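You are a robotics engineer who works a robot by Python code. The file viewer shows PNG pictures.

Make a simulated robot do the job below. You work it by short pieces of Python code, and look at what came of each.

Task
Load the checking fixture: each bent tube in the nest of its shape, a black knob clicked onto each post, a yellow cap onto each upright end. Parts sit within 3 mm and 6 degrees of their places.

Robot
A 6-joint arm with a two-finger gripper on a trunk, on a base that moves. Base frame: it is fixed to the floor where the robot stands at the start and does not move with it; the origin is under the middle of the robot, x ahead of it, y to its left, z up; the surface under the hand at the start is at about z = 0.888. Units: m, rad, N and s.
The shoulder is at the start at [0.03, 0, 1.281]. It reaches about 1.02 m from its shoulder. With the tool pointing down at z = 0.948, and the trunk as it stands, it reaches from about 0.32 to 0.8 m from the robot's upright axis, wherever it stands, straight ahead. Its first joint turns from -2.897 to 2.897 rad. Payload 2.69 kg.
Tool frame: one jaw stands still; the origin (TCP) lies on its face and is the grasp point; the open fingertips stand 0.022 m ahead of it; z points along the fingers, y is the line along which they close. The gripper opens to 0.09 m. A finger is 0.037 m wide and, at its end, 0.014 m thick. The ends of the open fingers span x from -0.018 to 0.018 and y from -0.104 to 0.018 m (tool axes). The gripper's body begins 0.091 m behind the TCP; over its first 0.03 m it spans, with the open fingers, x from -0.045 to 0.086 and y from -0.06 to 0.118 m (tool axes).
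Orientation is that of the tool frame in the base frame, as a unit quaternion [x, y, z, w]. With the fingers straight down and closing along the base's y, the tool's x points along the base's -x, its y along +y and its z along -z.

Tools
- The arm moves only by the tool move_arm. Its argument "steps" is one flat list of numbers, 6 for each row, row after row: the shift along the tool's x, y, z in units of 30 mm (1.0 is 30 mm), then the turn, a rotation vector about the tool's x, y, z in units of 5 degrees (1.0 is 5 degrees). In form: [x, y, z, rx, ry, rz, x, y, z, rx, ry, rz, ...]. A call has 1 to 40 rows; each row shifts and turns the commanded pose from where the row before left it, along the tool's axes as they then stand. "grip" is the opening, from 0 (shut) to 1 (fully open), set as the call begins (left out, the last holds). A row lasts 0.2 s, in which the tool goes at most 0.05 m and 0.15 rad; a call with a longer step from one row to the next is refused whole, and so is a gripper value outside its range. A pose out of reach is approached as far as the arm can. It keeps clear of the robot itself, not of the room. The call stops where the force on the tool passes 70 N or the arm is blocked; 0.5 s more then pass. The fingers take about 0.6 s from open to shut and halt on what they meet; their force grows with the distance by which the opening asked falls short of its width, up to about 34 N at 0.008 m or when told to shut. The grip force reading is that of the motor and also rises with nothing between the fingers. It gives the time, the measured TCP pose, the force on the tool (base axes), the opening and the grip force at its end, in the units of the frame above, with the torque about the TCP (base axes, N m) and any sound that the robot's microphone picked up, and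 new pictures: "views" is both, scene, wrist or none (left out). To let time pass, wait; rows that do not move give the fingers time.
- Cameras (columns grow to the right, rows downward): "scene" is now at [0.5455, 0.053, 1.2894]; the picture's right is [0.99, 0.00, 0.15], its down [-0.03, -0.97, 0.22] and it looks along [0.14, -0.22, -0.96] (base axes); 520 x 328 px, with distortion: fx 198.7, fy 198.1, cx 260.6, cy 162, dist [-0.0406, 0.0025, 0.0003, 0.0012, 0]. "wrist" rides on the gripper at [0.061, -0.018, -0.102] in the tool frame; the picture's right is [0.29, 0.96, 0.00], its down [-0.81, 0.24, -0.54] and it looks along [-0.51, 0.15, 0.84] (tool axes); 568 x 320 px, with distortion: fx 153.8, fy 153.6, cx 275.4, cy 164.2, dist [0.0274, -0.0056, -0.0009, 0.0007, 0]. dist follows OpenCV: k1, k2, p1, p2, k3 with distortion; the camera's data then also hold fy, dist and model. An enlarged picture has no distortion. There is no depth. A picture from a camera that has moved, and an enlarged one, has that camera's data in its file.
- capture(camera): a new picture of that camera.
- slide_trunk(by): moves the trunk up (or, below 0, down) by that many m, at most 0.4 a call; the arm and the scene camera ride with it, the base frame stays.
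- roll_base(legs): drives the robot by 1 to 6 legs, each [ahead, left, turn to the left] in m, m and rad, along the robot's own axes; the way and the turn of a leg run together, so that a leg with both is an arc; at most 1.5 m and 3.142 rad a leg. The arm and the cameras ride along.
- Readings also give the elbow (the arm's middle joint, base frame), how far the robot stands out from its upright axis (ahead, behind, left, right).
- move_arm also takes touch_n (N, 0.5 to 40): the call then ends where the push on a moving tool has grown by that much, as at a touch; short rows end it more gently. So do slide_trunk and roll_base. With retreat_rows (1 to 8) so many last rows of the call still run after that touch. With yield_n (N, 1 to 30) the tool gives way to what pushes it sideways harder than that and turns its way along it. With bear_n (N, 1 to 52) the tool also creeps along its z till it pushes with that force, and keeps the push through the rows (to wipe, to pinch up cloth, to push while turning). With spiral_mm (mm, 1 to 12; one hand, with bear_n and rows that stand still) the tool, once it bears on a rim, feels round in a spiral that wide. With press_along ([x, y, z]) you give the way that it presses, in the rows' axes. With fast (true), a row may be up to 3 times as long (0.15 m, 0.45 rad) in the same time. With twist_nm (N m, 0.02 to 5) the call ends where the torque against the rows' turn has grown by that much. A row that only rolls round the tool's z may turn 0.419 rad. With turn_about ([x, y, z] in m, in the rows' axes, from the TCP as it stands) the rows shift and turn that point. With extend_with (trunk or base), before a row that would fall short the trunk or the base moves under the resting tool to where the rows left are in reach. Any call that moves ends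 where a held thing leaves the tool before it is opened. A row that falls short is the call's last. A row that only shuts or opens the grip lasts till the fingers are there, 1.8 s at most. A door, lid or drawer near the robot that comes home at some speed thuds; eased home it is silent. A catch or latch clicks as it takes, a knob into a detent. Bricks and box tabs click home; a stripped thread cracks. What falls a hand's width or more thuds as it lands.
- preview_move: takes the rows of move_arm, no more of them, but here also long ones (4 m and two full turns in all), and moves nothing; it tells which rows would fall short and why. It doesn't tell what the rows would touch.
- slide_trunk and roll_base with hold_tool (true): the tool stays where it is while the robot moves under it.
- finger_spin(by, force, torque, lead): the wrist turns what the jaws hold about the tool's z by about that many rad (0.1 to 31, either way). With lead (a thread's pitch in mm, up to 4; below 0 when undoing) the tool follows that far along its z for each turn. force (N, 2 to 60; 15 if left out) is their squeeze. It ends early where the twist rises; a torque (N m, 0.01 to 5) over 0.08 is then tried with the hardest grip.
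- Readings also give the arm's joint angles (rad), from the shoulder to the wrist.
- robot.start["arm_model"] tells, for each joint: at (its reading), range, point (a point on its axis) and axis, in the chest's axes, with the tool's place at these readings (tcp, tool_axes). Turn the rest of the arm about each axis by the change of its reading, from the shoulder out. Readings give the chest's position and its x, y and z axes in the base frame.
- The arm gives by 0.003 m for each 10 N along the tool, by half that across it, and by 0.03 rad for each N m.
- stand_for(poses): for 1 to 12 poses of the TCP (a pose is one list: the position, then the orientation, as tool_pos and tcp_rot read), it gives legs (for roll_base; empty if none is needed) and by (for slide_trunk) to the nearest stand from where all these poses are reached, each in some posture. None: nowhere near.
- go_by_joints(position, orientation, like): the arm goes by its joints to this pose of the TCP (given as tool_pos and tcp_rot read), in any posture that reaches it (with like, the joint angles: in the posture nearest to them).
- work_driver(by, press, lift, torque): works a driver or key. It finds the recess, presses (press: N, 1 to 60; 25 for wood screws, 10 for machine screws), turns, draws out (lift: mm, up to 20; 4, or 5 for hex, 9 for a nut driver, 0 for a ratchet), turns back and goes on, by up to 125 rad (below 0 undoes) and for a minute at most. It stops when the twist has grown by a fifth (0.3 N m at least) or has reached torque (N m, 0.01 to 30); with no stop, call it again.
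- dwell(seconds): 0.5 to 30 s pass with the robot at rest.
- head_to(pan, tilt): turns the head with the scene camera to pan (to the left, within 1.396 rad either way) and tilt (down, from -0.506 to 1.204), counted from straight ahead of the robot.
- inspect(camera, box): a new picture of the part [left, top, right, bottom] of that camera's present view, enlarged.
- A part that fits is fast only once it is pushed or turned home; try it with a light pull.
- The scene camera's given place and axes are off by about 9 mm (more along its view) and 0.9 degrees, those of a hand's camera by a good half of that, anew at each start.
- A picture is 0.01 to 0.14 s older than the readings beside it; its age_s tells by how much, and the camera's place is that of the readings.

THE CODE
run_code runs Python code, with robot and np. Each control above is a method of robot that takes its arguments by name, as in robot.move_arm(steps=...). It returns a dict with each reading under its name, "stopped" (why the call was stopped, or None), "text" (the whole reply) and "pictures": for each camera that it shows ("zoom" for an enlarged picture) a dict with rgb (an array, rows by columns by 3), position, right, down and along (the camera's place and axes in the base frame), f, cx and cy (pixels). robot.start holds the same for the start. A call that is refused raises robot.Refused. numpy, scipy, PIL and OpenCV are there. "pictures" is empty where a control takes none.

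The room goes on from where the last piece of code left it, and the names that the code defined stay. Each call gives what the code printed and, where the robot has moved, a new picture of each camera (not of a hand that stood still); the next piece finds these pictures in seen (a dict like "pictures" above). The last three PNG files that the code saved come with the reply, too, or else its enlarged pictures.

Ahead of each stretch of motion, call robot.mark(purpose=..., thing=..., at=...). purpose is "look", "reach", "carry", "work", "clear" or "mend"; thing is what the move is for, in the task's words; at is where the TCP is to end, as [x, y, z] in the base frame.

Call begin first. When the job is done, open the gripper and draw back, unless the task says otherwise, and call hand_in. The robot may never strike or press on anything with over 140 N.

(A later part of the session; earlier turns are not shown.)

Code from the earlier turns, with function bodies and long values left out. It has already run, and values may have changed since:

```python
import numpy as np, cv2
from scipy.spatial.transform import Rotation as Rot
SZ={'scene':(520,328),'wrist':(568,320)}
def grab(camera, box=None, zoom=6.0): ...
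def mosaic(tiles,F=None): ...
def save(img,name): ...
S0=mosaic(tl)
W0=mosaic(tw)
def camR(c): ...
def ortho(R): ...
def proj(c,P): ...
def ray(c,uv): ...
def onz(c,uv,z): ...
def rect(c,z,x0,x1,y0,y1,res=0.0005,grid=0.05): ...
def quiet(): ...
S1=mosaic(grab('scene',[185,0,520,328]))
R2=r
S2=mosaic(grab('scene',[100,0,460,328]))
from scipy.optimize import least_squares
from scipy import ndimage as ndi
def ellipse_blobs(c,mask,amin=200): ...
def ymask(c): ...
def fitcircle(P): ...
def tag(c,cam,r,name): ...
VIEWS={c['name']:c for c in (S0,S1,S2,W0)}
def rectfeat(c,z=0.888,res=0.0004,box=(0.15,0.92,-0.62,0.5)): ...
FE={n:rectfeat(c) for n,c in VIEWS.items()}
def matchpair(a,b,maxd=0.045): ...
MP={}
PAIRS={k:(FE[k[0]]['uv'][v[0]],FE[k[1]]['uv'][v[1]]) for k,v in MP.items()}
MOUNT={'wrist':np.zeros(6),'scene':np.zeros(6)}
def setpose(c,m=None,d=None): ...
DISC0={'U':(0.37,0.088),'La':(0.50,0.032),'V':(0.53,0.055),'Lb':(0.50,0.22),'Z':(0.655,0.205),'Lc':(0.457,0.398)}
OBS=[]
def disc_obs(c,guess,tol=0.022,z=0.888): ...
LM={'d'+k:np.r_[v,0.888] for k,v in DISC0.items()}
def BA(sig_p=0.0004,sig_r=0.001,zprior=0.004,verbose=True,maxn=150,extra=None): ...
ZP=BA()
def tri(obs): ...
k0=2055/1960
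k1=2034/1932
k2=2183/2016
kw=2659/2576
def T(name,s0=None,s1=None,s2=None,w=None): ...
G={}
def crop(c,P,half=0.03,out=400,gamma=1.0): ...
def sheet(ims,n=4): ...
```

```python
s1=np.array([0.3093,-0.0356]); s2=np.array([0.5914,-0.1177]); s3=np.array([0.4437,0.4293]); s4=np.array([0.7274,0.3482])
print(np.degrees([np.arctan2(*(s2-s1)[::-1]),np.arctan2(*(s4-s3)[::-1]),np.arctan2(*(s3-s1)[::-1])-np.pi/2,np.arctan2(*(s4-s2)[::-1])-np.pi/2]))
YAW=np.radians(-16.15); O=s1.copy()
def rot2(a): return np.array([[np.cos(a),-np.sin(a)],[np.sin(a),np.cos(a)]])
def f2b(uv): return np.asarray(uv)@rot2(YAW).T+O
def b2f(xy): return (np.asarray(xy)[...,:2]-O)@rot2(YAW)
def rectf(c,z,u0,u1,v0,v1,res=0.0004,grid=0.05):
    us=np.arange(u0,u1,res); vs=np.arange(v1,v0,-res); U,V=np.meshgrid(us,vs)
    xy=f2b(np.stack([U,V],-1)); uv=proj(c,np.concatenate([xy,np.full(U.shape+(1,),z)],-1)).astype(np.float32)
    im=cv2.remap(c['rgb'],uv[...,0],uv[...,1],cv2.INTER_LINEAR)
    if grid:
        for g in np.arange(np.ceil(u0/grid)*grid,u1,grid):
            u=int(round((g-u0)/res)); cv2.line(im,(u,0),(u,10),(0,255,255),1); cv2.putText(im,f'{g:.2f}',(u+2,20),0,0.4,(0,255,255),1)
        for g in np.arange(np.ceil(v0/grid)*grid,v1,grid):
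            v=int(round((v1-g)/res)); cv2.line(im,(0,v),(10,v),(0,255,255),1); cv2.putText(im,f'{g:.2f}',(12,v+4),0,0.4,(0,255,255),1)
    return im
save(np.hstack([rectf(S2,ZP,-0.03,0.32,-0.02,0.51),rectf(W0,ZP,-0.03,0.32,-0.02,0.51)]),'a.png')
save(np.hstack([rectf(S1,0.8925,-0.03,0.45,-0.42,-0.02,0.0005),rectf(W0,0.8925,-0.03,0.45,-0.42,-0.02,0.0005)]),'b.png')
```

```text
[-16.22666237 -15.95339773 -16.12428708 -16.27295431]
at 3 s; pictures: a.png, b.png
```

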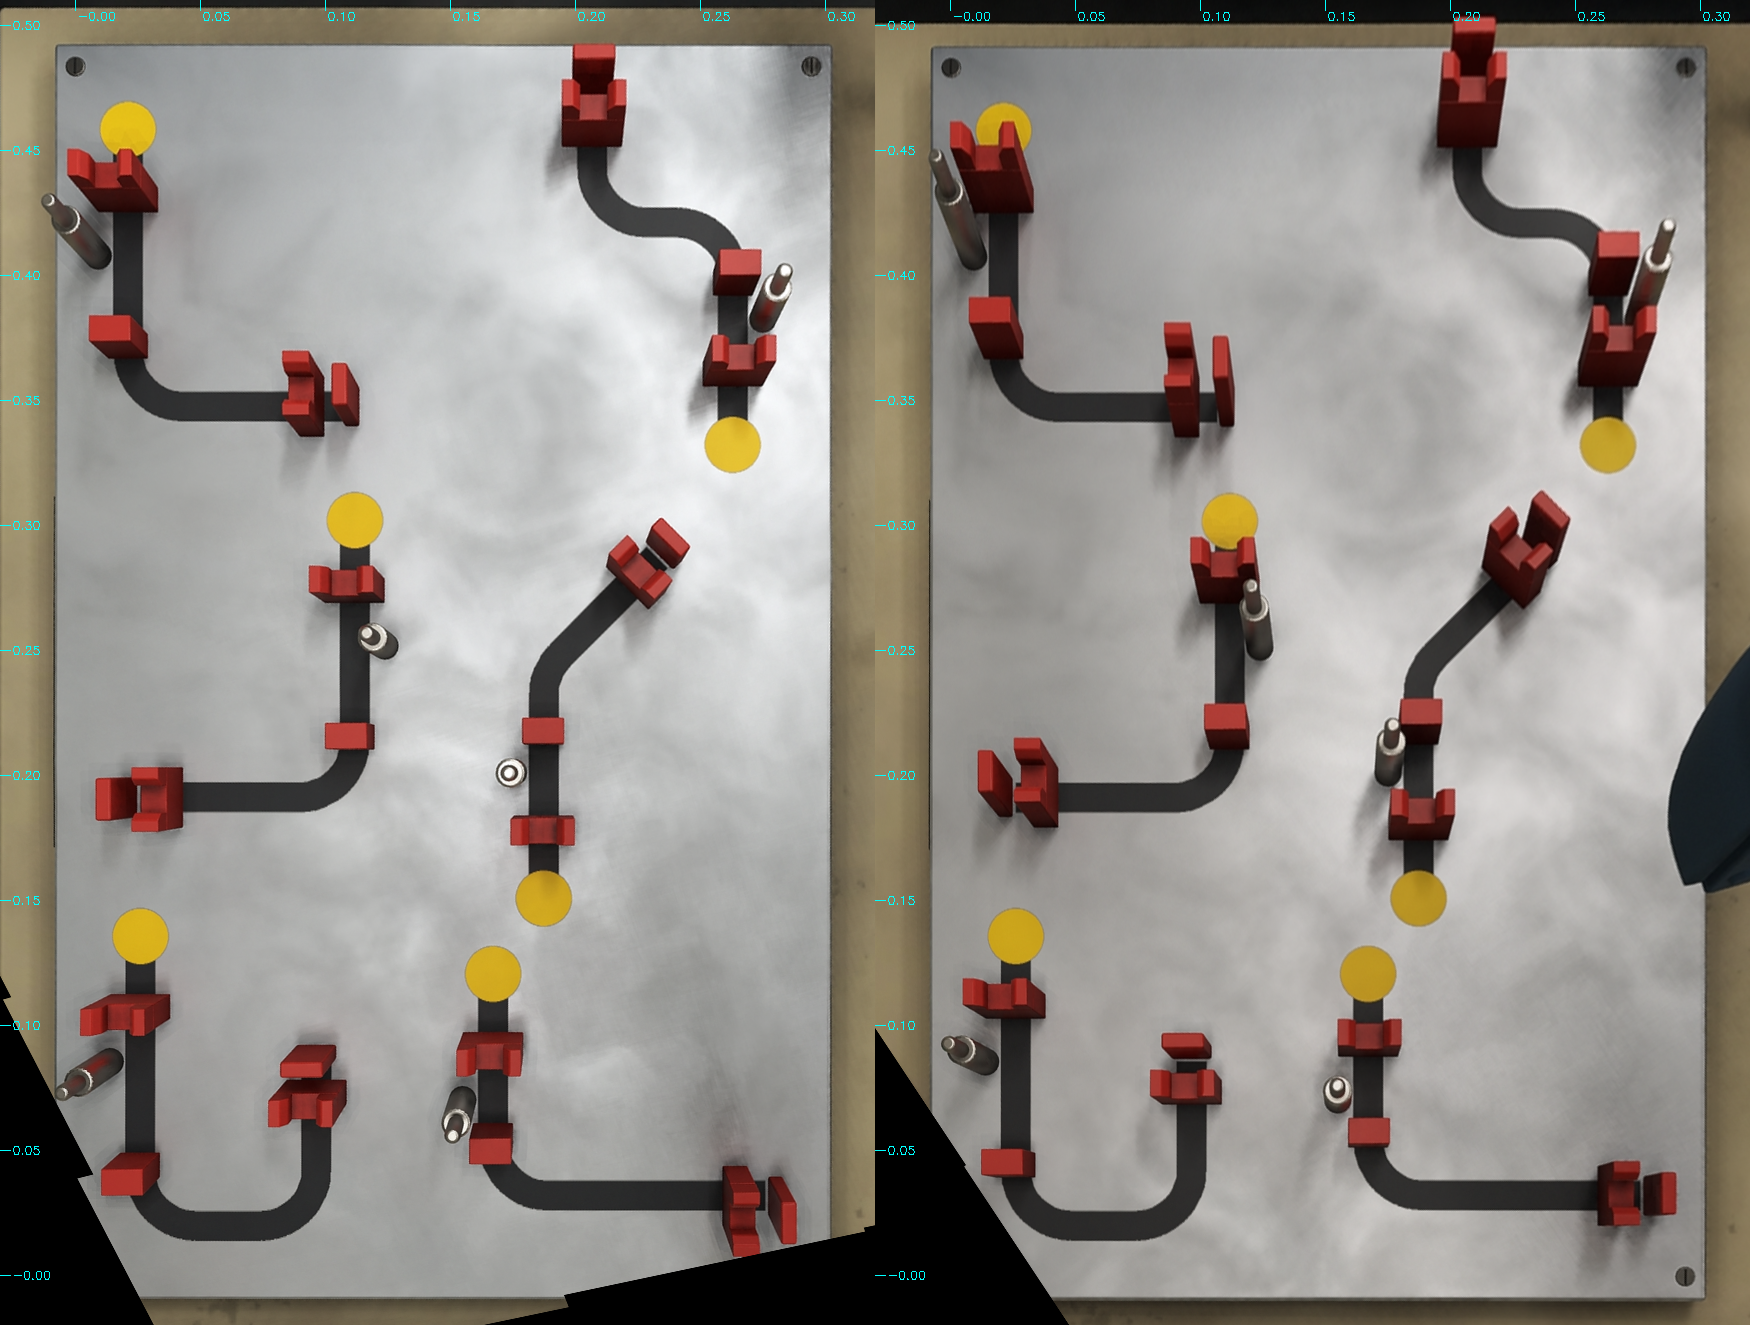

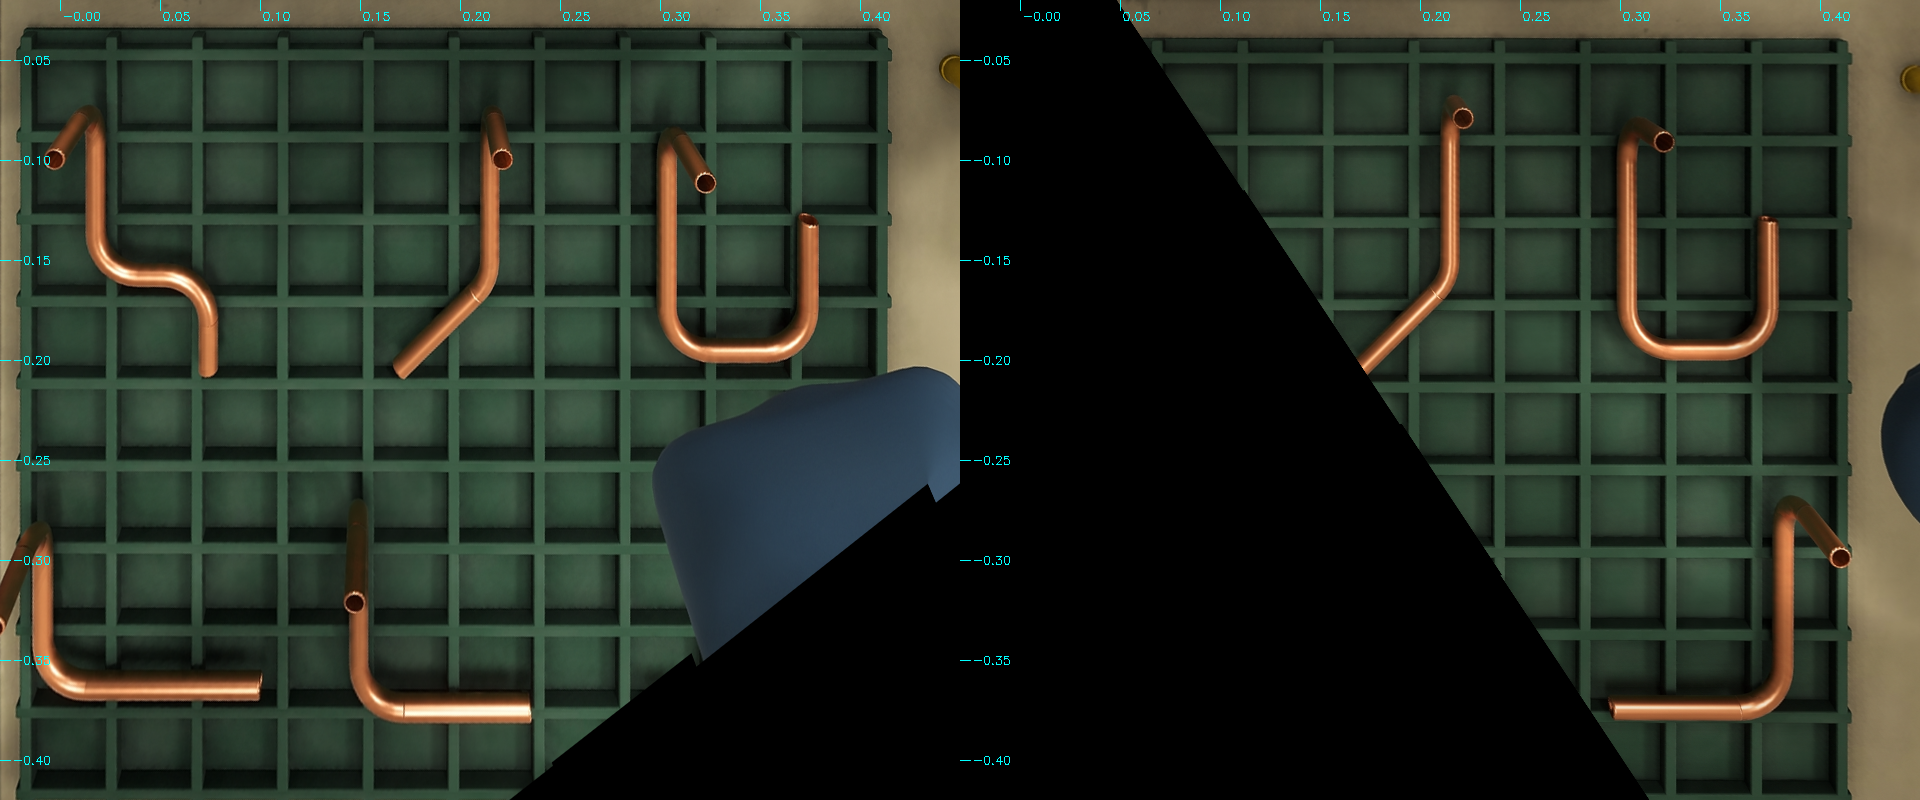

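```python
def toolT(r):
    return np.array(r['tool_pos'],float),Rot.from_quat(r['tcp_rot']).as_matrix()
W0b=tag(mosaic(grab('wrist',[0,85,568,320],zoom=3.0)),'wrist',R2,'W0b'); setpose(W0b)
save(W0b['rgb'],'a.png'); print(W0b['rgb'].shape,W0b['f'],W0b['cx'],W0b['cy'],W0b['rep_p'],W0['rep_p'])
p,R=toolT(R2)
print('cam in tool',(W0b['rep_p']-p)@R,(W0b['position']-p)@R, R.T@W0b['rep_R'])
p0,R0=toolT(robot.start); print((W0['rep_p']-p0)@R0, R0.T@W0['rep_R'])
def qdown(psi): return (Rot.from_euler('z',psi)*Rot.from_quat([0,1,0,0])).as_quat()
print(robot.stand_for(poses=[[0.306,-0.107,0.935]+list(qdown(-0.28)),[0.2248,-0.296,0.935]+list(qdown(-0.28)),[0.602,-0.394,0.935]+list(qdown(-0.28)),[0.372,0.087,0.955]+list(qdown(-0.28)),[0.457,0.398,0.955]+list(qdown(-0.28)),[0.654,0.21,0.955]+list(qdown(2.86))])['text'])
print(robot.stand_for(poses=[[0.82,0.2725,0.91]+list(qdown(-0.28)),[0.765,0.333,0.90]+list(qdown(-0.28)),[0.7315,-0.223,0.90]+list(qdown(-0.28)),[0.3457,0.0427,0.955]+list(qdown(-0.28)),[0.457,0.398,0.975]+list(qdown(-0.28))])['text'])
```

```text
(706, 1700, 3) 464.29999999999995 823.9236505527856 237.42271252433486 [ 0.4692 -0.0574  1.3347] [ 0.4688 -0.0572  1.3348]
cam in tool [ 0.06086148 -0.01932176 -0.1038    ] [ 0.06540011 -0.02645222 -0.10029667] [[ 2.89594308e-01 -8.09434649e-01 -5.10833325e-01]
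 [ 9.57149401e-01  2.45124999e-01  1.54203627e-01]
 [ 4.00259058e-04 -5.33600304e-01  8.45736694e-01]]
[ 0.06096148 -0.01932196 -0.1037    ] [[ 2.89568907e-01 -8.08917057e-01 -5.11666926e-01]
 [ 9.57156855e-01  2.45155357e-01  1.54109071e-01]
 [ 7.76431116e-04 -5.34370701e-01  8.45249875e-01]]
legs: []
by: 0.0
legs: [[0.15, 0.225, 0.0]]
by: -0.3
at 3 s; pictures: scene, wrist, a.png
```

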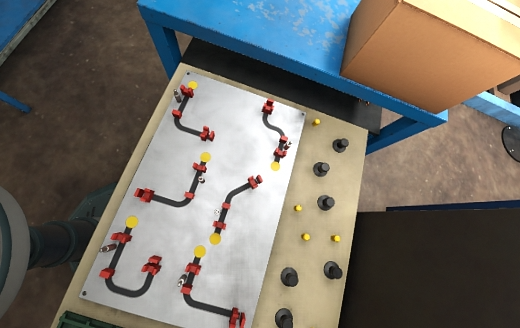

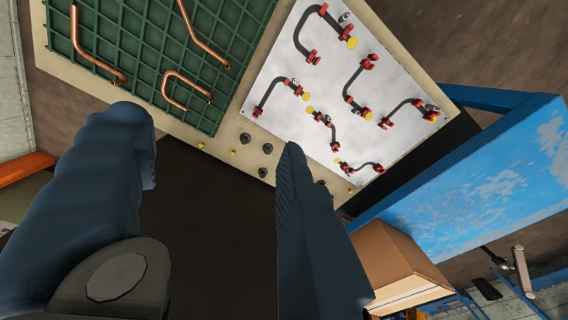

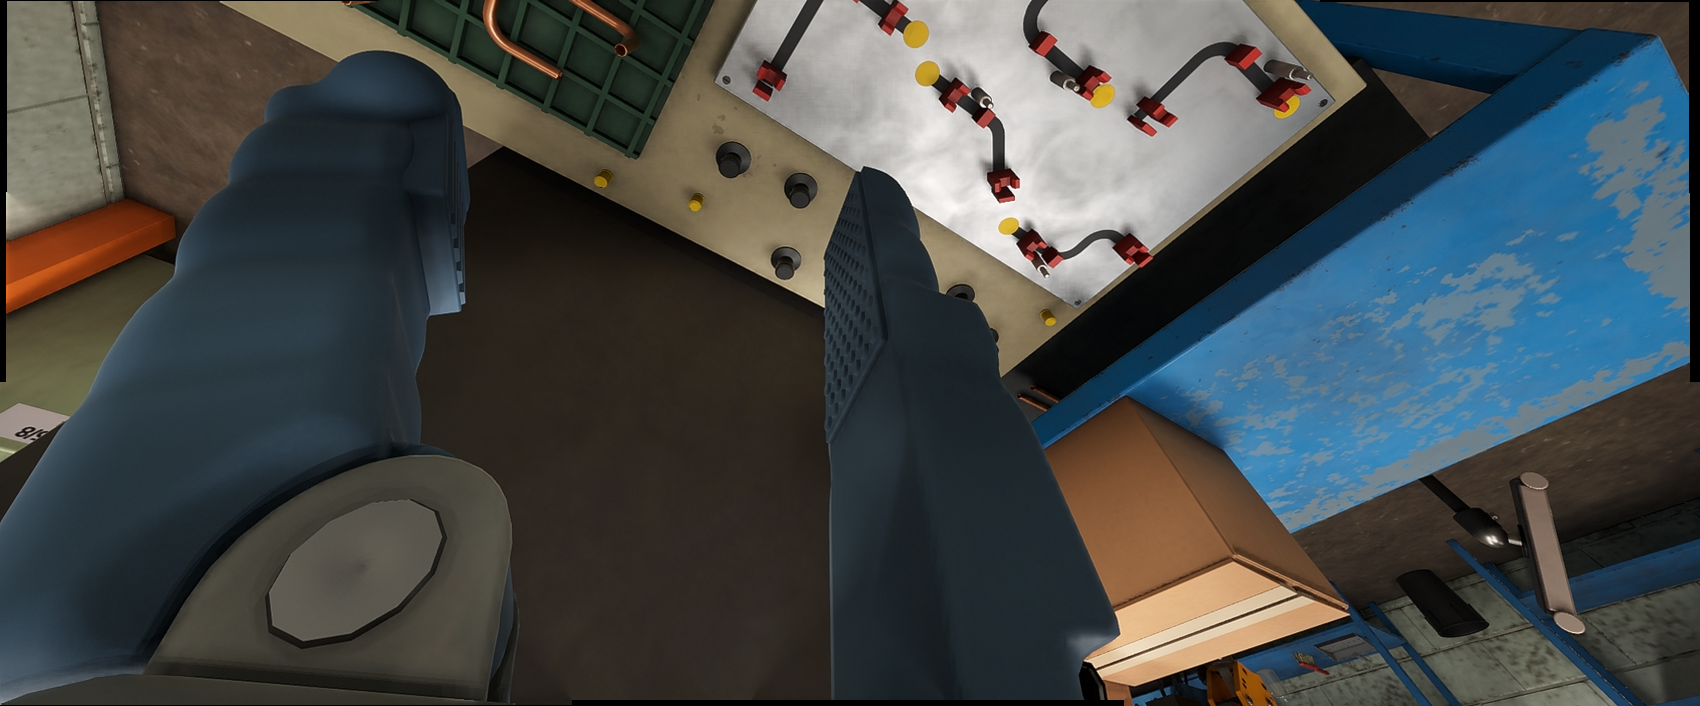

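```python
def intool(c):
    p,R=c['tool_pos'],Rot.from_quat(c['tool_q']).as_matrix(); v=dict(c)
    d=c.get('delta',np.zeros(6)); Rd=Rot.from_rotvec(d[3:]).as_matrix()
    v['position']=(c['position']-d[:3]-p)@R
    for k in('right','down','along'): v[k]=R.T@Rd.T@c[k]
    return v
def onplane(c,uv,ax,val):
    d=ray(c,uv); t=(val-c['position'][ax])/d[...,ax]; return c['position']+d*t[...,None]
v=intool(W0b)
for uv in [(862,170),(884,338),(830,442),(825,262)]: print('fixed',uv,onplane(v,np.array(uv,float),1,0).round(4),onplane(v,np.array(uv,float),0,0.0185).round(4))
for uv in [(447,118),(460,312),(430,315),(410,125),(360,567),(400,52)]: print('moving',uv,onplane(v,np.array(uv,float),0,0.0185).round(4))
for nm,a,b in [('bluecorner',(224,35),(1660,37)),('boxlow',(1315,443),(1127,397)),('boxtop',(1655,28),(1234,553))]:
    P,e=tri([(S2,np.array(a)*k2),(W0b,np.array(b,float))]); print(nm,P.round(3),b2f(P).round(3),e)
vs=intool(S0); vs1=intool(S1)
for a,b in [((935,1652),(1095,1785)),((585,1688),(700,1692))]:
    print('tip',tri([(vs,np.array(a)*k0),(vs1,np.array(b)*k1)]))
print(vs['position'],vs1['position'],intool(S2)['position'])
```

```text
fixed (862, 170) [0.0181 0.     0.0194] [ 0.0185 -0.0002  0.0183]
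fixed (884, 338) [ 0.0154  0.     -0.0436] [ 0.0185 -0.0016 -0.047 ]
fixed (830, 442) [-0.014   0.     -0.0437] [ 0.0185 -0.0108 -0.0669]
fixed (825, 262) [-0.0162  0.      0.0212] [ 0.0185 -0.0112 -0.0304]
moving (447, 118) [ 0.0185 -0.0849 -0.0151]
moving (460, 312) [ 0.0185 -0.0557 -0.0592]
moving (430, 315) [ 0.0185 -0.0581 -0.0605]
moving (410, 125) [ 0.0185 -0.0871 -0.021 ]
moving (360, 567) [ 0.0185 -0.0472 -0.0843]
moving (400, 52) [ 0.0185 -0.1092  0.0084]
bluecorner [0.336 0.54  0.966] [-0.134  0.56 ] [0.8, 0.6]
boxlow [0.786 0.41  0.971] [0.334 0.56 ] [0.7, 0.2]
boxtop [0.79  0.415 1.135] [0.336 0.567] [4.5, 1.1]
tip (array([-0.01589624,  0.00992528,  0.02165838]), [0.1, 0.1])
tip (array([0.01762359, 0.00640804, 0.02477611]), [10.2, 9.4])
[-0.02335757  0.10127738 -0.06683887] [ 0.02071071  0.10119004 -0.06626801] [-0.02099987  0.14500096 -0.0829714 ]
at 3 s; pictures: none, as the robot has not moved
```

```python
def fillet(pts,radii,ds=0.003):
    pts=[np.array(p,float) for p in pts]; segs=[]; cur=pts[0]
    out=[];tan=[]
    def line(a,b,n):
        t=(b-a)/np.linalg.norm(b-a)
        for s in (np.arange(n)+0.5)/n: out.append(a+(b-a)*s); tan.append(t)
    for i in range(1,len(pts)-1):
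        a=pts[i]-pts[i-1]; a/=np.linalg.norm(a); b=pts[i+1]-pts[i]; b/=np.linalg.norm(b)
        th=np.arccos(np.clip(a@b,-1,1)); R=radii[i-1]; L=R*np.tan(th/2)
        p0=pts[i]-a*L; line(cur,p0,14)
        n=b-a*(a@b); n/=np.linalg.norm(n); c=p0+n*R
        for s in (np.arange(6)+0.5)/6*th: out.append(c-n*R*np.cos(s)+a*R*np.sin(s)); tan.append(a*np.cos(s)+n*np.sin(s))
        cur=pts[i]+b*L
    line(cur,pts[-1],14)
    return np.array(out),np.array(tan)
TURNS={'U':[90,90],'La':[90],'Lc':[90],'Lb':[-90],'V':[-45],'Z':[90,-90]}
TUBE={'U':dict(L=[0.114,0.0704,0.0657]),'La':dict(L=[0.087,0.109]),'Lc':dict(L=[0.109,0.086]),'Lb':dict(L=[0.109,0.088]),'V':dict(L=[0.091,0.063]),'Z':dict(L=[0.087,0.056,0.05])}
SH=dict(H=0.05,R0=0.014,R1=0.02,r=0.0047)
def corners(k,L=None,sh=None):
    sh=sh or SH; L=TUBE[k]['L'] if L is None else L
    pts=[np.array([0,0,sh['H']]),np.zeros(3)]; a=0
    for i,l in enumerate(L):
        pts.append(pts[-1]+l*np.array([np.cos(a),np.sin(a),0]))
        if i<len(TURNS[k]): a+=np.radians(TURNS[k][i])
    return pts
def tubeline(k,L=None,sh=None):
    sh=sh or SH; pts=corners(k,L,sh); return fillet(pts,[sh['R0']]+[sh['R1']]*3)
def copper(c):
    if 'cop' not in c:
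        g=cv2.GaussianBlur(c['rgb'].astype(np.float32),(0,0),0.8); c['cop']=(g[...,0]-g[...,1])/(g[...,0]+g[...,1]+20)
    return c['cop']
def samp(img,uv): return ndi.map_coordinates(img,[uv[...,1],uv[...,0]],order=1,mode='constant',cval=np.nan)
def silh(c,P,Tn,r):
    d=P-c['position']; d/=np.linalg.norm(d,axis=1,keepdims=True); n=np.cross(Tn,d); s=np.linalg.norm(n,axis=1); n/=s[:,None]
    return np.vstack([P+n*r,P-n*r]),np.vstack([n,-n]),np.r_[s,s]
def edges(c,Q,N,img,rng,minstep,sign=1):
    """search outward along N for the place where img falls most (inside high)"""
    uv=proj(c,Q); nn=proj(c,Q+N*0.001)-uv; pxmm=np.linalg.norm(nn,axis=1); nn/=pxmm[:,None]
    ts=np.linspace(-rng,rng,41)*1000; S=samp(img,uv[:,None]+nn[:,None]*(ts[None,:,None]*pxmm[:,None,None]))*sign
    h=1.2; g=samp(img,uv[:,None]+nn[:,None]*(ts[None,:,None]*pxmm[:,None,None]-h))-samp(img,uv[:,None]+nn[:,None]*(ts[None,:,None]*pxmm[:,None,None]+h))
    g=g*sign if sign else abs(g)
    bad=np.isnan(g).any(1); g=np.nan_to_num(g); j=g.argmax(1); gm=g.max(1)
    w=np.clip(g-0.6*gm[:,None],0,None)*(abs(np.arange(41)[None]-j[:,None])*(ts[1]-ts[0])*pxmm[:,None]<=3.5); t=(w*ts).sum(1)/(w.sum(1)+1e-12)
    ok=(~bad)&(gm>minstep)&(j>0)&(j<40)
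    return uv+nn*(t*pxmm)[:,None],nn,pxmm,ok
def pose6(x): return x[:3],Rot.from_rotvec(x[3:6]).as_matrix()
def fit_tube(k,views,p0,R0,free_L=False,free_sh=False,flat=False,rngs=(0.004,0.002,0.001,0.001),prior=None,skip=0):
    L=np.array(TUBE[k]['L']); sh=dict(SH); keys=['R0','R1','r']
    x=np.r_[np.zeros(6),L,[sh[q] for q in keys]]; xi=x.copy(); nL=len(L)
    def model(x):
        s=dict(sh); s.update(zip(keys,x[6+nL:])); P,Tn=tubeline(k,x[6:6+nL],s)
        R=Rot.from_rotvec(x[3:6]).as_matrix()@R0; return P[skip:]@R.T+p0+x[:3],Tn[skip:]@R.T,s['r']
    sig=np.r_[[0.02]*3,[0.0003 if flat else 0.1]*2,0.1,[0.01 if free_L else 1e-6]*(nL-1),1e-6,[0.005 if free_sh else 1e-6]*3]
    for rng in rngs:
        P,Tn,r=model(x); E=[]
        for c in views:
            Q,N,s=silh(c,P,Tn,r); e,nn,pm,ok=edges(c,Q,N,copper(c),rng,0.05); ok&=(s>0.4)&((Q-c['position'])@c['along']>0.02); E.append((e,nn,pm,ok))
        def res(x,raw=False):
            P,Tn,r=model(x); o=[]
            for c,(e,nn,pm,ok) in zip(views,E):
                Q,N,s=silh(c,P,Tn,r); o.append((((proj(c,Q)-e)*nn).sum(1)/pm)[ok])
            if raw: return o
            o=np.concatenate(o)/(rng*150); o=np.sign(o)*np.sqrt(np.log1p(o**2))
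            return np.r_[o,(x-xi)/sig,prior(p0+x[:3],Rot.from_rotvec(x[3:6]).as_matrix()@R0) if prior else []]
        s=least_squares(res,x,x_scale=1e-3); x=s.x
    o=res(x,True); sd=np.sqrt(np.diag(np.linalg.pinv(s.jac.T@s.jac)))
    return dict(p=p0+x[:3],R=Rot.from_rotvec(x[3:6]).as_matrix()@R0,L=x[6:6+nL],sh=x[6+nL:],n=[len(a) for a in o],med=[round(float(np.median(abs(a))),2) if len(a) else None for a in o],sd=sd[:6])
def Rz(a): return Rot.from_euler('z',a).as_matrix()
def eul(R): return Rot.from_matrix(R).as_euler('xyz',degrees=True).round(2)
G['topLa']=G['topL1']; G['topLc']=onz(S1,np.array([362,1639.])*k1,0.943)
TV={'U':[S0,S1,W0],'V':[S0,S1,W0],'Z':[S0,S1],'La':[S0,S1],'Lc':[S1],'Lb':[S0,W0]}
for k in TUBE:
    p0=np.r_[G['top'+k][:2],0.8925]
    f=fit_tube(k,TV[k],p0,Rz(YAW-np.pi/2),free_L=True,free_sh=True,flat=(k=='Lc'))
    TUBE[k]['p'],TUBE[k]['R']=f['p'],f['R']
    print(k,f['p'].round(4),eul(f['R']),f['L'].round(4),f['sh'].round(4),f['n'],f['med'],G['top'+k].round(4))
```

```text
U [ 0.5782 -0.1959  0.8933] [  -0.13   -0.23 -106.14] [0.1152 0.0705 0.0657] [0.0218 0.0229 0.0049] [131, 136, 122] [0.09, 0.11, 0.11] [ 0.5784 -0.1955  0.9424]
La [ 0.223  -0.2992  0.8921] [ 4.7000e-01  9.0000e-02 -1.0537e+02] [0.087 0.109] [0.0166 0.0227 0.005 ] [96, 95] [0.12, 0.17] [ 0.2248 -0.296   0.9424]
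Lc [ 0.3893 -0.3002  0.9432] [   0.     0.  -105.4] [0.0758 0.086 ] [0.0082 0.0179 0.0046] [80] [0.08] [ 0.3802 -0.3286  0.943 ]
Lb [ 0.6031 -0.3944  0.8916] [   0.56    0.42 -106.08] [0.1127 0.088 ] [0.0211 0.0224 0.0049] [64, 98] [0.1, 0.1] [ 0.6021 -0.3937  0.9429]
V [ 0.4961 -0.1642  0.8904] [   1.1    -1.58 -106.49] [0.0878 0.063 ] [0.0111 0.0217 0.0048] [102, 80, 73] [0.14, 0.09, 0.06] [ 0.496  -0.1603  0.9434]
Z [ 0.3082 -0.1063  0.8952] [   3.14    2.45 -106.86] [0.089  0.0572 0.05  ] [0.0195 0.0199 0.0049] [144, 138] [0.09, 0.12] [ 0.3062 -0.1074  0.9407]
at 3 s; pictures: none, as the robot has not moved
```

```python
SH.update(R0=0.022,R1=0.022,r=0.0048)
TUBE['Lc']['L']=[0.111,0.086]
def grey(c):
    if 'gr' not in c: c['gr']=cv2.GaussianBlur(np.log(c['rgb'].astype(np.float32).mean(2)+10),(0,0),0.7)
    return c['gr']
def yellow(c):
    if 'ye' not in c:
        g=cv2.GaussianBlur(c['rgb'].astype(np.float32),(0,0),0.7); c['ye']=(g[...,1]-g[...,2])/(g[...,1]+g[...,2]+20)
    return c['ye']
def fit_disc(c,P,r=0.011,rng=0.003):
    P=np.array(P,float); a=np.linspace(0,2*np.pi,90,endpoint=False); N=np.c_[np.cos(a),np.sin(a),0*a]
    for g in (rng,0.001):
        e,nn,pm,ok=edges(c,P+N*r,N,yellow(c),g,0.12)
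        # outside must be plate or paint (not red / copper)
        o=proj(c,P+N*(r+0.0012)); ok&=np.nan_to_num(samp(copper(c),o),nan=1)<0.06
        if ok.sum()<40: return None
        Q=onz(c,e[ok],P[2])
        s=least_squares(lambda x:(np.linalg.norm(Q[:,:2]-x[:2],axis=1)-x[2])*1000,np.r_[P[:2],r],loss='cauchy',f_scale=0.1,x_scale=1e-3)
        P[:2]=s.x[:2]; r=s.x[2]
    inl=abs(s.fun)<0.25
    if inl.sum()<38 or not 0.0103<r<0.0117: return None
    return P,r,int(inl.sum())
LM['dLc']=np.r_[f2b([0.0212,0.4584]),ZP]
def disc_obs2(c,rng=0.003):
    out=[]
    for k in TUBE:
        P=LM['d'+k]
        if (P-c['position'])@c['along']<0.03: continue
        f=fit_disc(c,P,rng=rng)
        if f: out.append((c['name'],'d'+k,proj(c,f[0]))); print('   ',c['name'],k,((f[0]-P)*1000).round(2),round(f[1],4),f[2])
    return out
OBS=[o for c in VIEWS.values() for o in disc_obs2(c)]
ZP=BA(verbose=False)
def nest_frame(k):
    return np.r_[LM['d'+k][:2],ZP],Rz(YAW+(np.pi/2 if k in 'VZ' else -np.pi/2))
def fit_line(k,views):
    p,R=nest_frame(k); L=np.array(TUBE[k]['L']); x=np.r_[0,0,L,0.006]
    def model(x):
        P,Tn=tubeline(k,x[2:-1]); P=P[20:]; Tn=Tn[20:]; RR=Rz(x[0])@R
        P=(P+[0,x[1],0])@RR.T+p; N=np.cross(Tn@RR.T,[0,0,1]); return np.vstack([P+N*x[-1],P-N*x[-1]]),np.vstack([N,-N])
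    for rng in (0.004,0.002,0.001):
        Q,N=model(x); E=[]
        for c in views:
            e,nn,pm,ok=edges(c,Q,N,grey(c),rng,0.3,sign=-1)
            ok&=(np.nan_to_num(samp(copper(c),proj(c,Q-N*0.002)),nan=1)<0.05)&(np.nan_to_num(samp(copper(c),proj(c,Q+N*0.002)),nan=1)<0.05)
            E.append((e,nn,pm,ok))
        def res(x):
            Q,N=model(x); return np.r_[np.concatenate([(((proj(c,Q)-e)*nn).sum(1)/pm)[ok] for c,(e,nn,pm,ok) in zip(views,E)]),(x[-2]-L[-1])*1e3]
        s=least_squares(res,x,loss='cauchy',f_scale=rng*150,x_scale=1e-3); x=s.x
    return x,np.median(abs(s.fun))
for k in TUBE:
    x,m=fit_line(k,[S0,S1,S2,W0]); print(k,b2f(LM['d'+k]).round(4),'dyaw',np.degrees(x[0]).round(2),'lat',(x[1]*1000).round(2),x[2:].round(4),m.round(2))
    TUBE[k]['L']=list(x[2:-1])
for k in TUBE:
    p0=np.r_[G['top'+k][:2],0.8925]
    f=fit_tube(k,TV[k],p0,Rz(YAW-np.pi/2),flat=True,prior=lambda p,R:[(p[2]-0.8925)/0.0003])
    TUBE[k]['p'],TUBE[k]['R']=f['p'],f['R']
    print(k,f['p'].round(4),eul(f['R']),f['n'],f['med'],G['top'+k].round(4))
```

```text
S0 U [0.   0.09 0.  ] 0.011 74
    S0 La [0.03 0.1  0.  ] 0.0109 74
    S0 Lb [0.06 0.1  0.  ] 0.0109 74
    S0 V [-0.   -0.12  0.  ] 0.011 74
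    S0 Z [-0.03 -0.09  0.  ] 0.0109 75
    S1 U [0.06 0.1  0.  ] 0.0109 74
    S1 La [0.04 0.14 0.  ] 0.0109 74
    S1 Lb [-0.    0.09  0.  ] 0.011 74
    S1 V [-0.05 -0.02  0.  ] 0.0109 74
    S1 Z [-0.01 -0.14  0.  ] 0.011 74
    S2 U [-0.03  0.12  0.  ] 0.011 74
    S2 La [-0.02  0.1   0.  ] 0.011 74
    S2 Lc [-0.18  0.03  0.  ] 0.0109 74
    S2 Lb [0.06 0.19 0.  ] 0.0109 74
    S2 V [-0.  -0.1  0. ] 0.011 74
    S2 Z [-0.08 -0.06  0.  ] 0.0109 74
    W0 U [0.12 0.07 0.  ] 0.0109 74
    W0 La [-0.01  0.09  0.  ] 0.0109 74
    W0 Lc [-0.07 -0.6   0.  ] 0.0109 59
    W0 Lb [-0.1 -0.2  0. ] 0.0108 63
    W0 V [-0.07 -0.11  0.  ] 0.0108 74
    W0 Z [-0.  -0.3  0. ] 0.0107 74
U [0.026  0.1359] dyaw 0.04 lat -0.08 [0.1159 0.0703 0.0658 0.0059] 0.08
La [0.167  0.1208] dyaw -0.09 lat 0.05 [0.0885 0.109  0.0059] 0.06
Lc [0.021  0.4586] dyaw -0.02 lat 0.01 [0.1108 0.0861 0.0059] 0.06
Lb [0.1117 0.3022] dyaw -0.06 lat -0.03 [0.1107 0.088  0.0059] 0.05
V [0.1872 0.1511] dyaw 0.01 lat -0.06 [0.0907 0.063  0.0059] 0.05
Z [0.2629 0.3325] dyaw 0.06 lat -0.04 [0.089  0.0562 0.05   0.0059] 0.07
U [ 0.5783 -0.1947  0.8938] [ 1.00e-02 -1.00e-02 -1.06e+02] [130, 139, 122] [0.14, 0.1, 0.15] [ 0.5784 -0.1955  0.9424]
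La [ 0.2248 -0.2961  0.8926] [ 1.0000e-02 -0.0000e+00 -1.0625e+02] [97, 96] [0.11, 0.33] [ 0.2248 -0.296   0.9424]
Lc [ 0.3801 -0.3288  0.8925] [-1.0000e-02  0.0000e+00 -1.0656e+02] [88] [0.16] [ 0.3802 -0.3286  0.943 ]
Lb [ 0.6026 -0.394   0.8926] [ 1.0000e-02  1.0000e-02 -1.0643e+02] [62, 104] [0.15, 0.16] [ 0.6021 -0.3937  0.9429]
V [ 0.4965 -0.1606  0.8929] [ 1.0000e-02  0.0000e+00 -1.0613e+02] [98, 88, 74] [0.14, 0.11, 0.06] [ 0.496  -0.1603  0.9434]
Z [ 0.3074 -0.1059  0.8929] [ 1.0000e-02 -0.0000e+00 -1.0605e+02] [142, 138] [0.09, 0.18] [ 0.3062 -0.1074  0.9407]
at 3 s; pictures: none, as the robot has not moved
```

```python
from scipy.spatial.transform import Slerp
cur=R2; LOG=[]
RD=Rot.from_quat([0,1,0,0]).as_matrix()
def Rt(psi_deg): return Rz(np.radians(psi_deg))@RD
def yaw_of(R): return np.degrees(np.arctan2(-R[0,1],R[1,1]))
def tilt_of(R): return np.degrees(np.arccos(np.clip(-R[2,2],-1,1)))
def plan(pts,R0,R1=None,dpsi=None,blend=0.05,vmax=0.042,wmax=0.13,rot=(0.0,1.0),ease=2.5):
    """pts: positions incl. start; rounded corners; rotation spread over the part rot of the way"""
    pts=[np.array(p,float) for p in pts]; D=[pts[0]]
    bl=np.broadcast_to(blend,(max(len(pts)-2,1),))
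    for i in range(1,len(pts)-1):
        a,b,c=pts[i-1],pts[i],pts[i+1]; la,lc=np.linalg.norm(b-a),np.linalg.norm(c-b)
        ra=min(bl[i-1],la*(0.5 if i>1 else 0.75)); rc=min(bl[i-1]*1.5,lc*(0.5 if i<len(pts)-2 else 0.75))
        if i==len(pts)-2 and i>1: ra=min(bl[i-1]*1.5,la*0.5); rc=min(bl[i-1],lc*0.75)
        p0=b+(a-b)/la*ra; p2=b+(c-b)/lc*rc
        D+=list(np.linspace(D[-1],p0,30)[1:])
        for t in np.linspace(0,1,30)[1:]: D.append((1-t)**2*p0+2*t*(1-t)*b+t*t*p2)
    D+=list(np.linspace(D[-1],pts[-1],60)[1:]); D=np.array(D)
    s=np.r_[0,np.cumsum(np.linalg.norm(np.diff(D,axis=0),axis=1)+1e-9)]; S=np.linspace(0,s[-1],600)
    D=np.stack([np.interp(S,s,D[:,i]) for i in range(3)],1); u=S/S[-1]
    if R1 is None: R1=R0
    if dpsi is None: dpsi=(yaw_of(R1)-yaw_of(R0)+180)%360-180
    rest=Rot.from_matrix((Rz(np.radians(dpsi))@R0).T@R1).as_rotvec()
    w=np.clip((u-rot[0])/(rot[1]-rot[0]),0,1); w=0.5*w+0.5*(w*w*(3-2*w))
    ang=np.hypot(np.radians(dpsi),np.linalg.norm(rest))
    dt=np.maximum(np.diff(S)/vmax,np.diff(w)*ang/wmax); Tt=np.r_[0,np.cumsum(dt)]
    n=max(2,int(np.ceil(Tt[-1]+ease)))
    k=np.arange(n)+0.5; v=np.minimum(1,np.minimum(k,n-k)/max(ease,1e-6)); tt=np.cumsum(v)/v.sum()*Tt[-1]
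    P=np.stack([np.interp(tt,Tt,D[:,i]) for i in range(3)],1); ww=np.interp(tt,Tt,w)
    return [(P[i],Rz(np.radians(dpsi)*ww[i])@R0@Rot.from_rotvec(rest*ww[i]).as_matrix()) for i in range(n)]
def torows(p,R,poses):
    rows=[]
    for q,Q in poses:
        rows+=list(R.T@(q-p)/0.03)+list(np.degrees(Rot.from_matrix(R.T@Q).as_rotvec())/5); p,R=q,Q
    return [float(round(x,5)) for x in rows]
def brief(r):
    p,R=toolT(r)
    extra=[l for l in r['text'].split('\n') if not l.startswith(('t:','tool_pos','tcp_rot','contact_force:','wrist_torque','grip_width','finger_force','joint angles','elbow','trunk travel','robot x','stands out','chest ','head pan'))]
    print(f"t={r['t']} p={p.round(4)} yaw={yaw_of(R):.2f} lean={np.degrees(R[:2,2]).round(2)} F={r['contact_force']} T={r['wrist_torque']} w={r['grip_width']} ff={r['finger_force']} q={r['joint angles']} stop={r['stopped']}",*extra)
def arm(rows,**kw):
    global cur
    cur=robot.move_arm(steps=rows,**kw); LOG.append(cur); brief(cur); return cur
def go(pts,R1=None,dpsi=None,blend=0.05,vmax=0.042,rot=(0,1),ease=2.5,hold=0,pre=0,check=False,**kw):
    p,R=toolT(cur); poses=plan([p]+list(pts),R,R1,dpsi,blend,vmax,0.13,rot,ease)
    rows=[0.]*6*pre+torows(p,R,poses)+[0.]*6*hold
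    if check:
        t=robot.preview_move(steps=rows)['text']; print(len(rows)//6,'rows; preview:',t); return
    r=arm(rows,**kw); q,Q=toolT(r); print('   err mm',((q-poses[-1][0])*1000).round(1),'rot deg',np.degrees(Rot.from_matrix(Q@poses[-1][1].T).as_rotvec()).round(2),'rows',len(rows)//6); return r
def com(k):
    P,Tn=fillet(corners(k),[0.022]*4); w=np.gradient(np.r_[0,np.cumsum(np.linalg.norm(np.diff(P,axis=0),axis=1))]); return (P*w[:,None]).sum(0)/w.sum()
for k in TUBE: c_=com(k); TUBE[k]['beta']=np.degrees(np.arctan2(c_[1],c_[0])); print(k,c_.round(3),TUBE[k]['beta'].round(1))
def tube_psi(k,R): return np.degrees(np.arctan2(R[1,0],R[0,0]))+TUBE[k]['beta']+90
k='U'; psi=tube_psi(k,TUBE[k]['R']); R1=Rt(psi); tgt=np.r_[TUBE[k]['p'][:2],0.992]+R1[:,1]*0.007
print(psi,tgt)
robot.mark(purpose='reach',thing='U-shaped tube',at=[float(x) for x in tgt])
cur=robot.head_to(pan=-0.148,tilt=0.225)
go([tgt+[0,0,0.07],tgt],R1,grip=0.33,blend=0.08,views='both')
print({k:v for k,v in cur['pictures']['scene'].items() if k in('position','along')})
```

```text
U [0.066 0.023 0.005] 19.6
La [0.056 0.026 0.006] 25.1
Lc [0.064 0.016 0.006] 14.3
Lb [ 0.064 -0.017  0.006] -14.8
V [ 0.058 -0.007  0.007] -7.2
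Z [0.06  0.018 0.006] 16.5
3.56215376048128 [ 0.57782663 -0.18772673  0.992     ]
t=7.0 p=[ 0.5762 -0.1877  0.9935] yaw=3.55 lean=[-0.13  0.34] F=[0.7, -0.8, 0.6] T=[0.02, -0.01, 0.02] w=0.0301 ff=0.1 q=[0.333, 0.846, 0.0, 1.693, 0.007, 0.6, -0.4] stop=None joints allow a turn about the tool's z of: [3.316, -2.618]
   err mm [-1.6  0.   1.5] rot deg [ 0.34  0.13 -0.01] rows 10
{'position': array([ 0.5871, -0.096 ,  1.0526]), 'along': array([ 0.1572, -0.2089, -0.9652])}
at 7 s; pictures: scene, wrist
```

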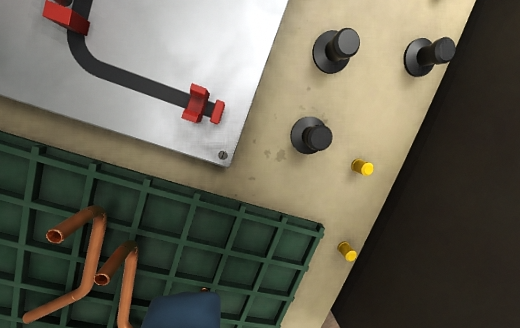

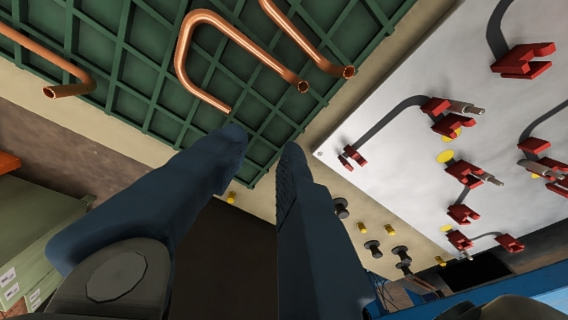

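```python
print(cur['text'])
for c in ('scene','wrist'): print({k:v for k,v in cur['pictures'][c].items() if k!='rgb'})
R3=cur
S3=tag(mosaic(grab('scene',[0,0,480,328],zoom=3)),'scene',cur,'S3'); setpose(S3)
W3=tag(mosaic(grab('wrist',[0,0,568,320],zoom=3)),'wrist',cur,'W3'); setpose(W3)
save(np.hstack([rect(c,0.89,0.3,0.85,-0.45,0.15,0.001) for c in (S0,S3,W3)]),'a.png')
```

```text
t: 7.0
tool_pos: [0.5762, -0.1877, 0.9935]
tcp_rot: [-0.031, 1.0, 0.003, -0.001]
contact_force: [0.7, -0.8, 0.6]
wrist_torque: [0.02, -0.01, 0.02]
grip_width: 0.0301
finger_force: 0.1
joint angles: [0.333, 0.846, 0.0, 1.693, 0.007, 0.6, -0.4]
elbow: [0.3405, -0.1098, 1.5217]
joints allow a turn about the tool's z of: [3.316, -2.618]
trunk travel left (down, up): [-0.35, 0.19]
robot x, y, heading: [-0.0015, 0.0013, -0.001]
stands out: [0.637, 0.27, 0.27, 0.27]
chest position: [0.0036, -0.0008, 1.2809]
chest axes: [[1.0, 0.0, -0.0034], [0.0, 1.0, 0.001], [0.0034, -0.001, 1.0]]
head pan, tilt: [-0.15, 0.223]
{'position': array([ 0.5871, -0.096 ,  1.0526]), 'right': array([0.9872, 0.0598, 0.1478]), 'down': array([ 0.0268, -0.9761,  0.2156]), 'along': array([ 0.1572, -0.2089, -0.9652]), 'f': 198.7, 'cx': 260.6, 'cy': 162.0, 'fy': 198.1, 'dist': array([-0.0406,  0.0025,  0.0003,  0.0012,  0.    ]), 'model': 'radial', 'age_s': 0.046}
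{'position': array([ 0.5178, -0.2116,  1.0962]), 'right': array([-0.3456,  0.9384,  0.0035]), 'down': array([0.7935, 0.2902, 0.5349]), 'along': array([ 0.5008,  0.1877, -0.845 ]), 'f': 153.8, 'cx': 275.4, 'cy': 164.2, 'fy': 153.6, 'dist': array([ 0.0274, -0.0056, -0.0009,  0.0007,  0.    ]), 'model': 'radial', 'age_s': 0.044}
at 7 s; pictures: a.png
```

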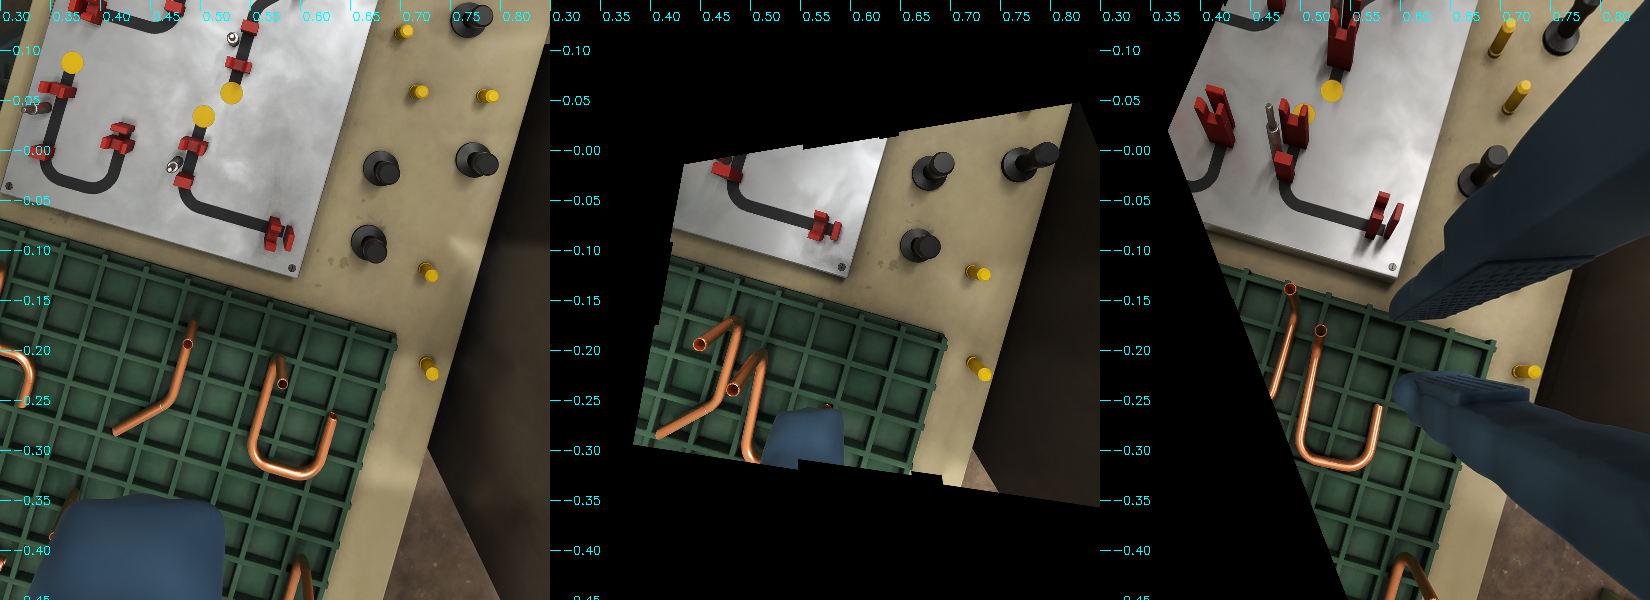

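```python
def rawpix(pic,P):
    R=ortho(camR(pic)); q=(np.atleast_2d(P)-pic['position'])@R
    uv,_=cv2.projectPoints(q.astype(float),np.zeros(3),np.zeros(3),np.array([[pic['f'],0,pic['cx']],[0,pic['fy'],pic['cy']],[0,0,1]]),np.array(pic['dist'],float)); return uv[:,0],q[:,2]
NV=[10]
def view(cam,P=None,box=None,zoom=6.0,margin=12):
    """sharp picture round the points P (base frame), with the calibrated pose"""
    W,H=SZ[cam]
    if box is None:
        pic=robot.capture(camera=cam)['pictures'][cam]
        c=dict(pic); c['rep_p']=np.array(pic['position']); c['rep_R']=ortho(camR(pic)); c['cam']=cam; setpose(c)
        uv,d=rawpix(c,P); ok=(d>0.02)&(uv[:,0]>-30)&(uv[:,0]<W+30)&(uv[:,1]>-30)&(uv[:,1]<H+30)
        if not ok.any(): return None
        uv=uv[ok]; box=[max(0,uv[:,0].min()-margin),max(0,uv[:,1].min()-margin),min(W,uv[:,0].max()+margin),min(H,uv[:,1].max()+margin)]
    NV[0]+=1; c=tag(mosaic(grab(cam,box,zoom)),cam,cur,cam[0].upper()+str(NV[0])); return setpose(c)
S3=view('scene',box=[0,0,470,328]); W3=view('wrist',box=[30,0,568,260])
def addview(c,others,box=(0.15,0.92,-0.62,0.5),discs=True,excl=None):
    VIEWS[c['name']]=c; FE[c['name']]=rectfeat(c,z=0.886,box=box)
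    for o in others:
        i,j=matchpair(o,c['name'],0.03); a,b=FE[o]['uv'][i],FE[c['name']]['uv'][j]
        good=np.array([max(tri([(VIEWS[o],x),(c,y)])[1])<12 for x,y in zip(a,b)],bool)
        PAIRS[o,c['name']]=(a[good],b[good]); print('  pair',o,c['name'],len(i),good.sum())
    if discs: OBS.extend(disc_obs2(c))
addview(S3,['S0','S1','W0']); addview(W3,['S0','W0',S3['name']])
ZP=BA(zprior=0.006)
save(cv2.resize(W3['rgb'],None,fx=0.5,fy=0.5,interpolation=cv2.INTER_AREA),'a.png')
```

```text
pair S0 S11 127 87
  pair S1 S11 106 72
  pair W0 S11 92 54
  pair S0 W12 108 64
  pair W0 W12 146 106
  pair S11 W12 35 20
    W12 V [0.29 1.63 0.  ] 0.011 74
    W12 Z [0.85 2.5  0.  ] 0.011 74
cost 576.9 epi med 0.62 lm rms 0.11
wrist [-4.4 -6.9 -0.9  1.6 10.3 -7. ] +- [1.2 1.2 1.  1.4 1.5 1.6]
scene [  8.3  -8.9  -9.7   4.7  14.4 -11.8] +- [1.2 1.1 0.9 1.2 1.4 1.6]
zp 0.8929 +- 0.0012
  S0 [-0.2  0.   0.3  0.2  0.  -0.1]
  S1 [ 0.1  0.1  0.   0.5  0.1 -0.1]
  S2 [ 0.   0.1 -0.  -0.4 -0.4 -0.1]
  W0 [ 0.1 -0.2 -0.4  0.3 -0.2  0.2]
  S11 [ 0.1 -0.2 -0.3 -0.3  0.1  0. ]
  W12 [-0.1  0.1  0.3 -0.2  0.3  0.1]
  dLa [0.5028 0.0348 0.8929] [1.4 1.3 1.2]
  dLb [0.5    0.2234 0.8929] [1.4 1.4 1.2]
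  dLc [0.4565 0.398  0.8929] [1.6 1.7 1.2]
  dU [0.3722 0.0881 0.8929] [1.5 1.3 1.2]
  dV [0.5304 0.0581 0.8929] [1.4 1.3 1.2]
  dZ [0.6528 0.2106 0.8929] [1.4 1.4 1.2]
at 7 s; pictures: a.png
```

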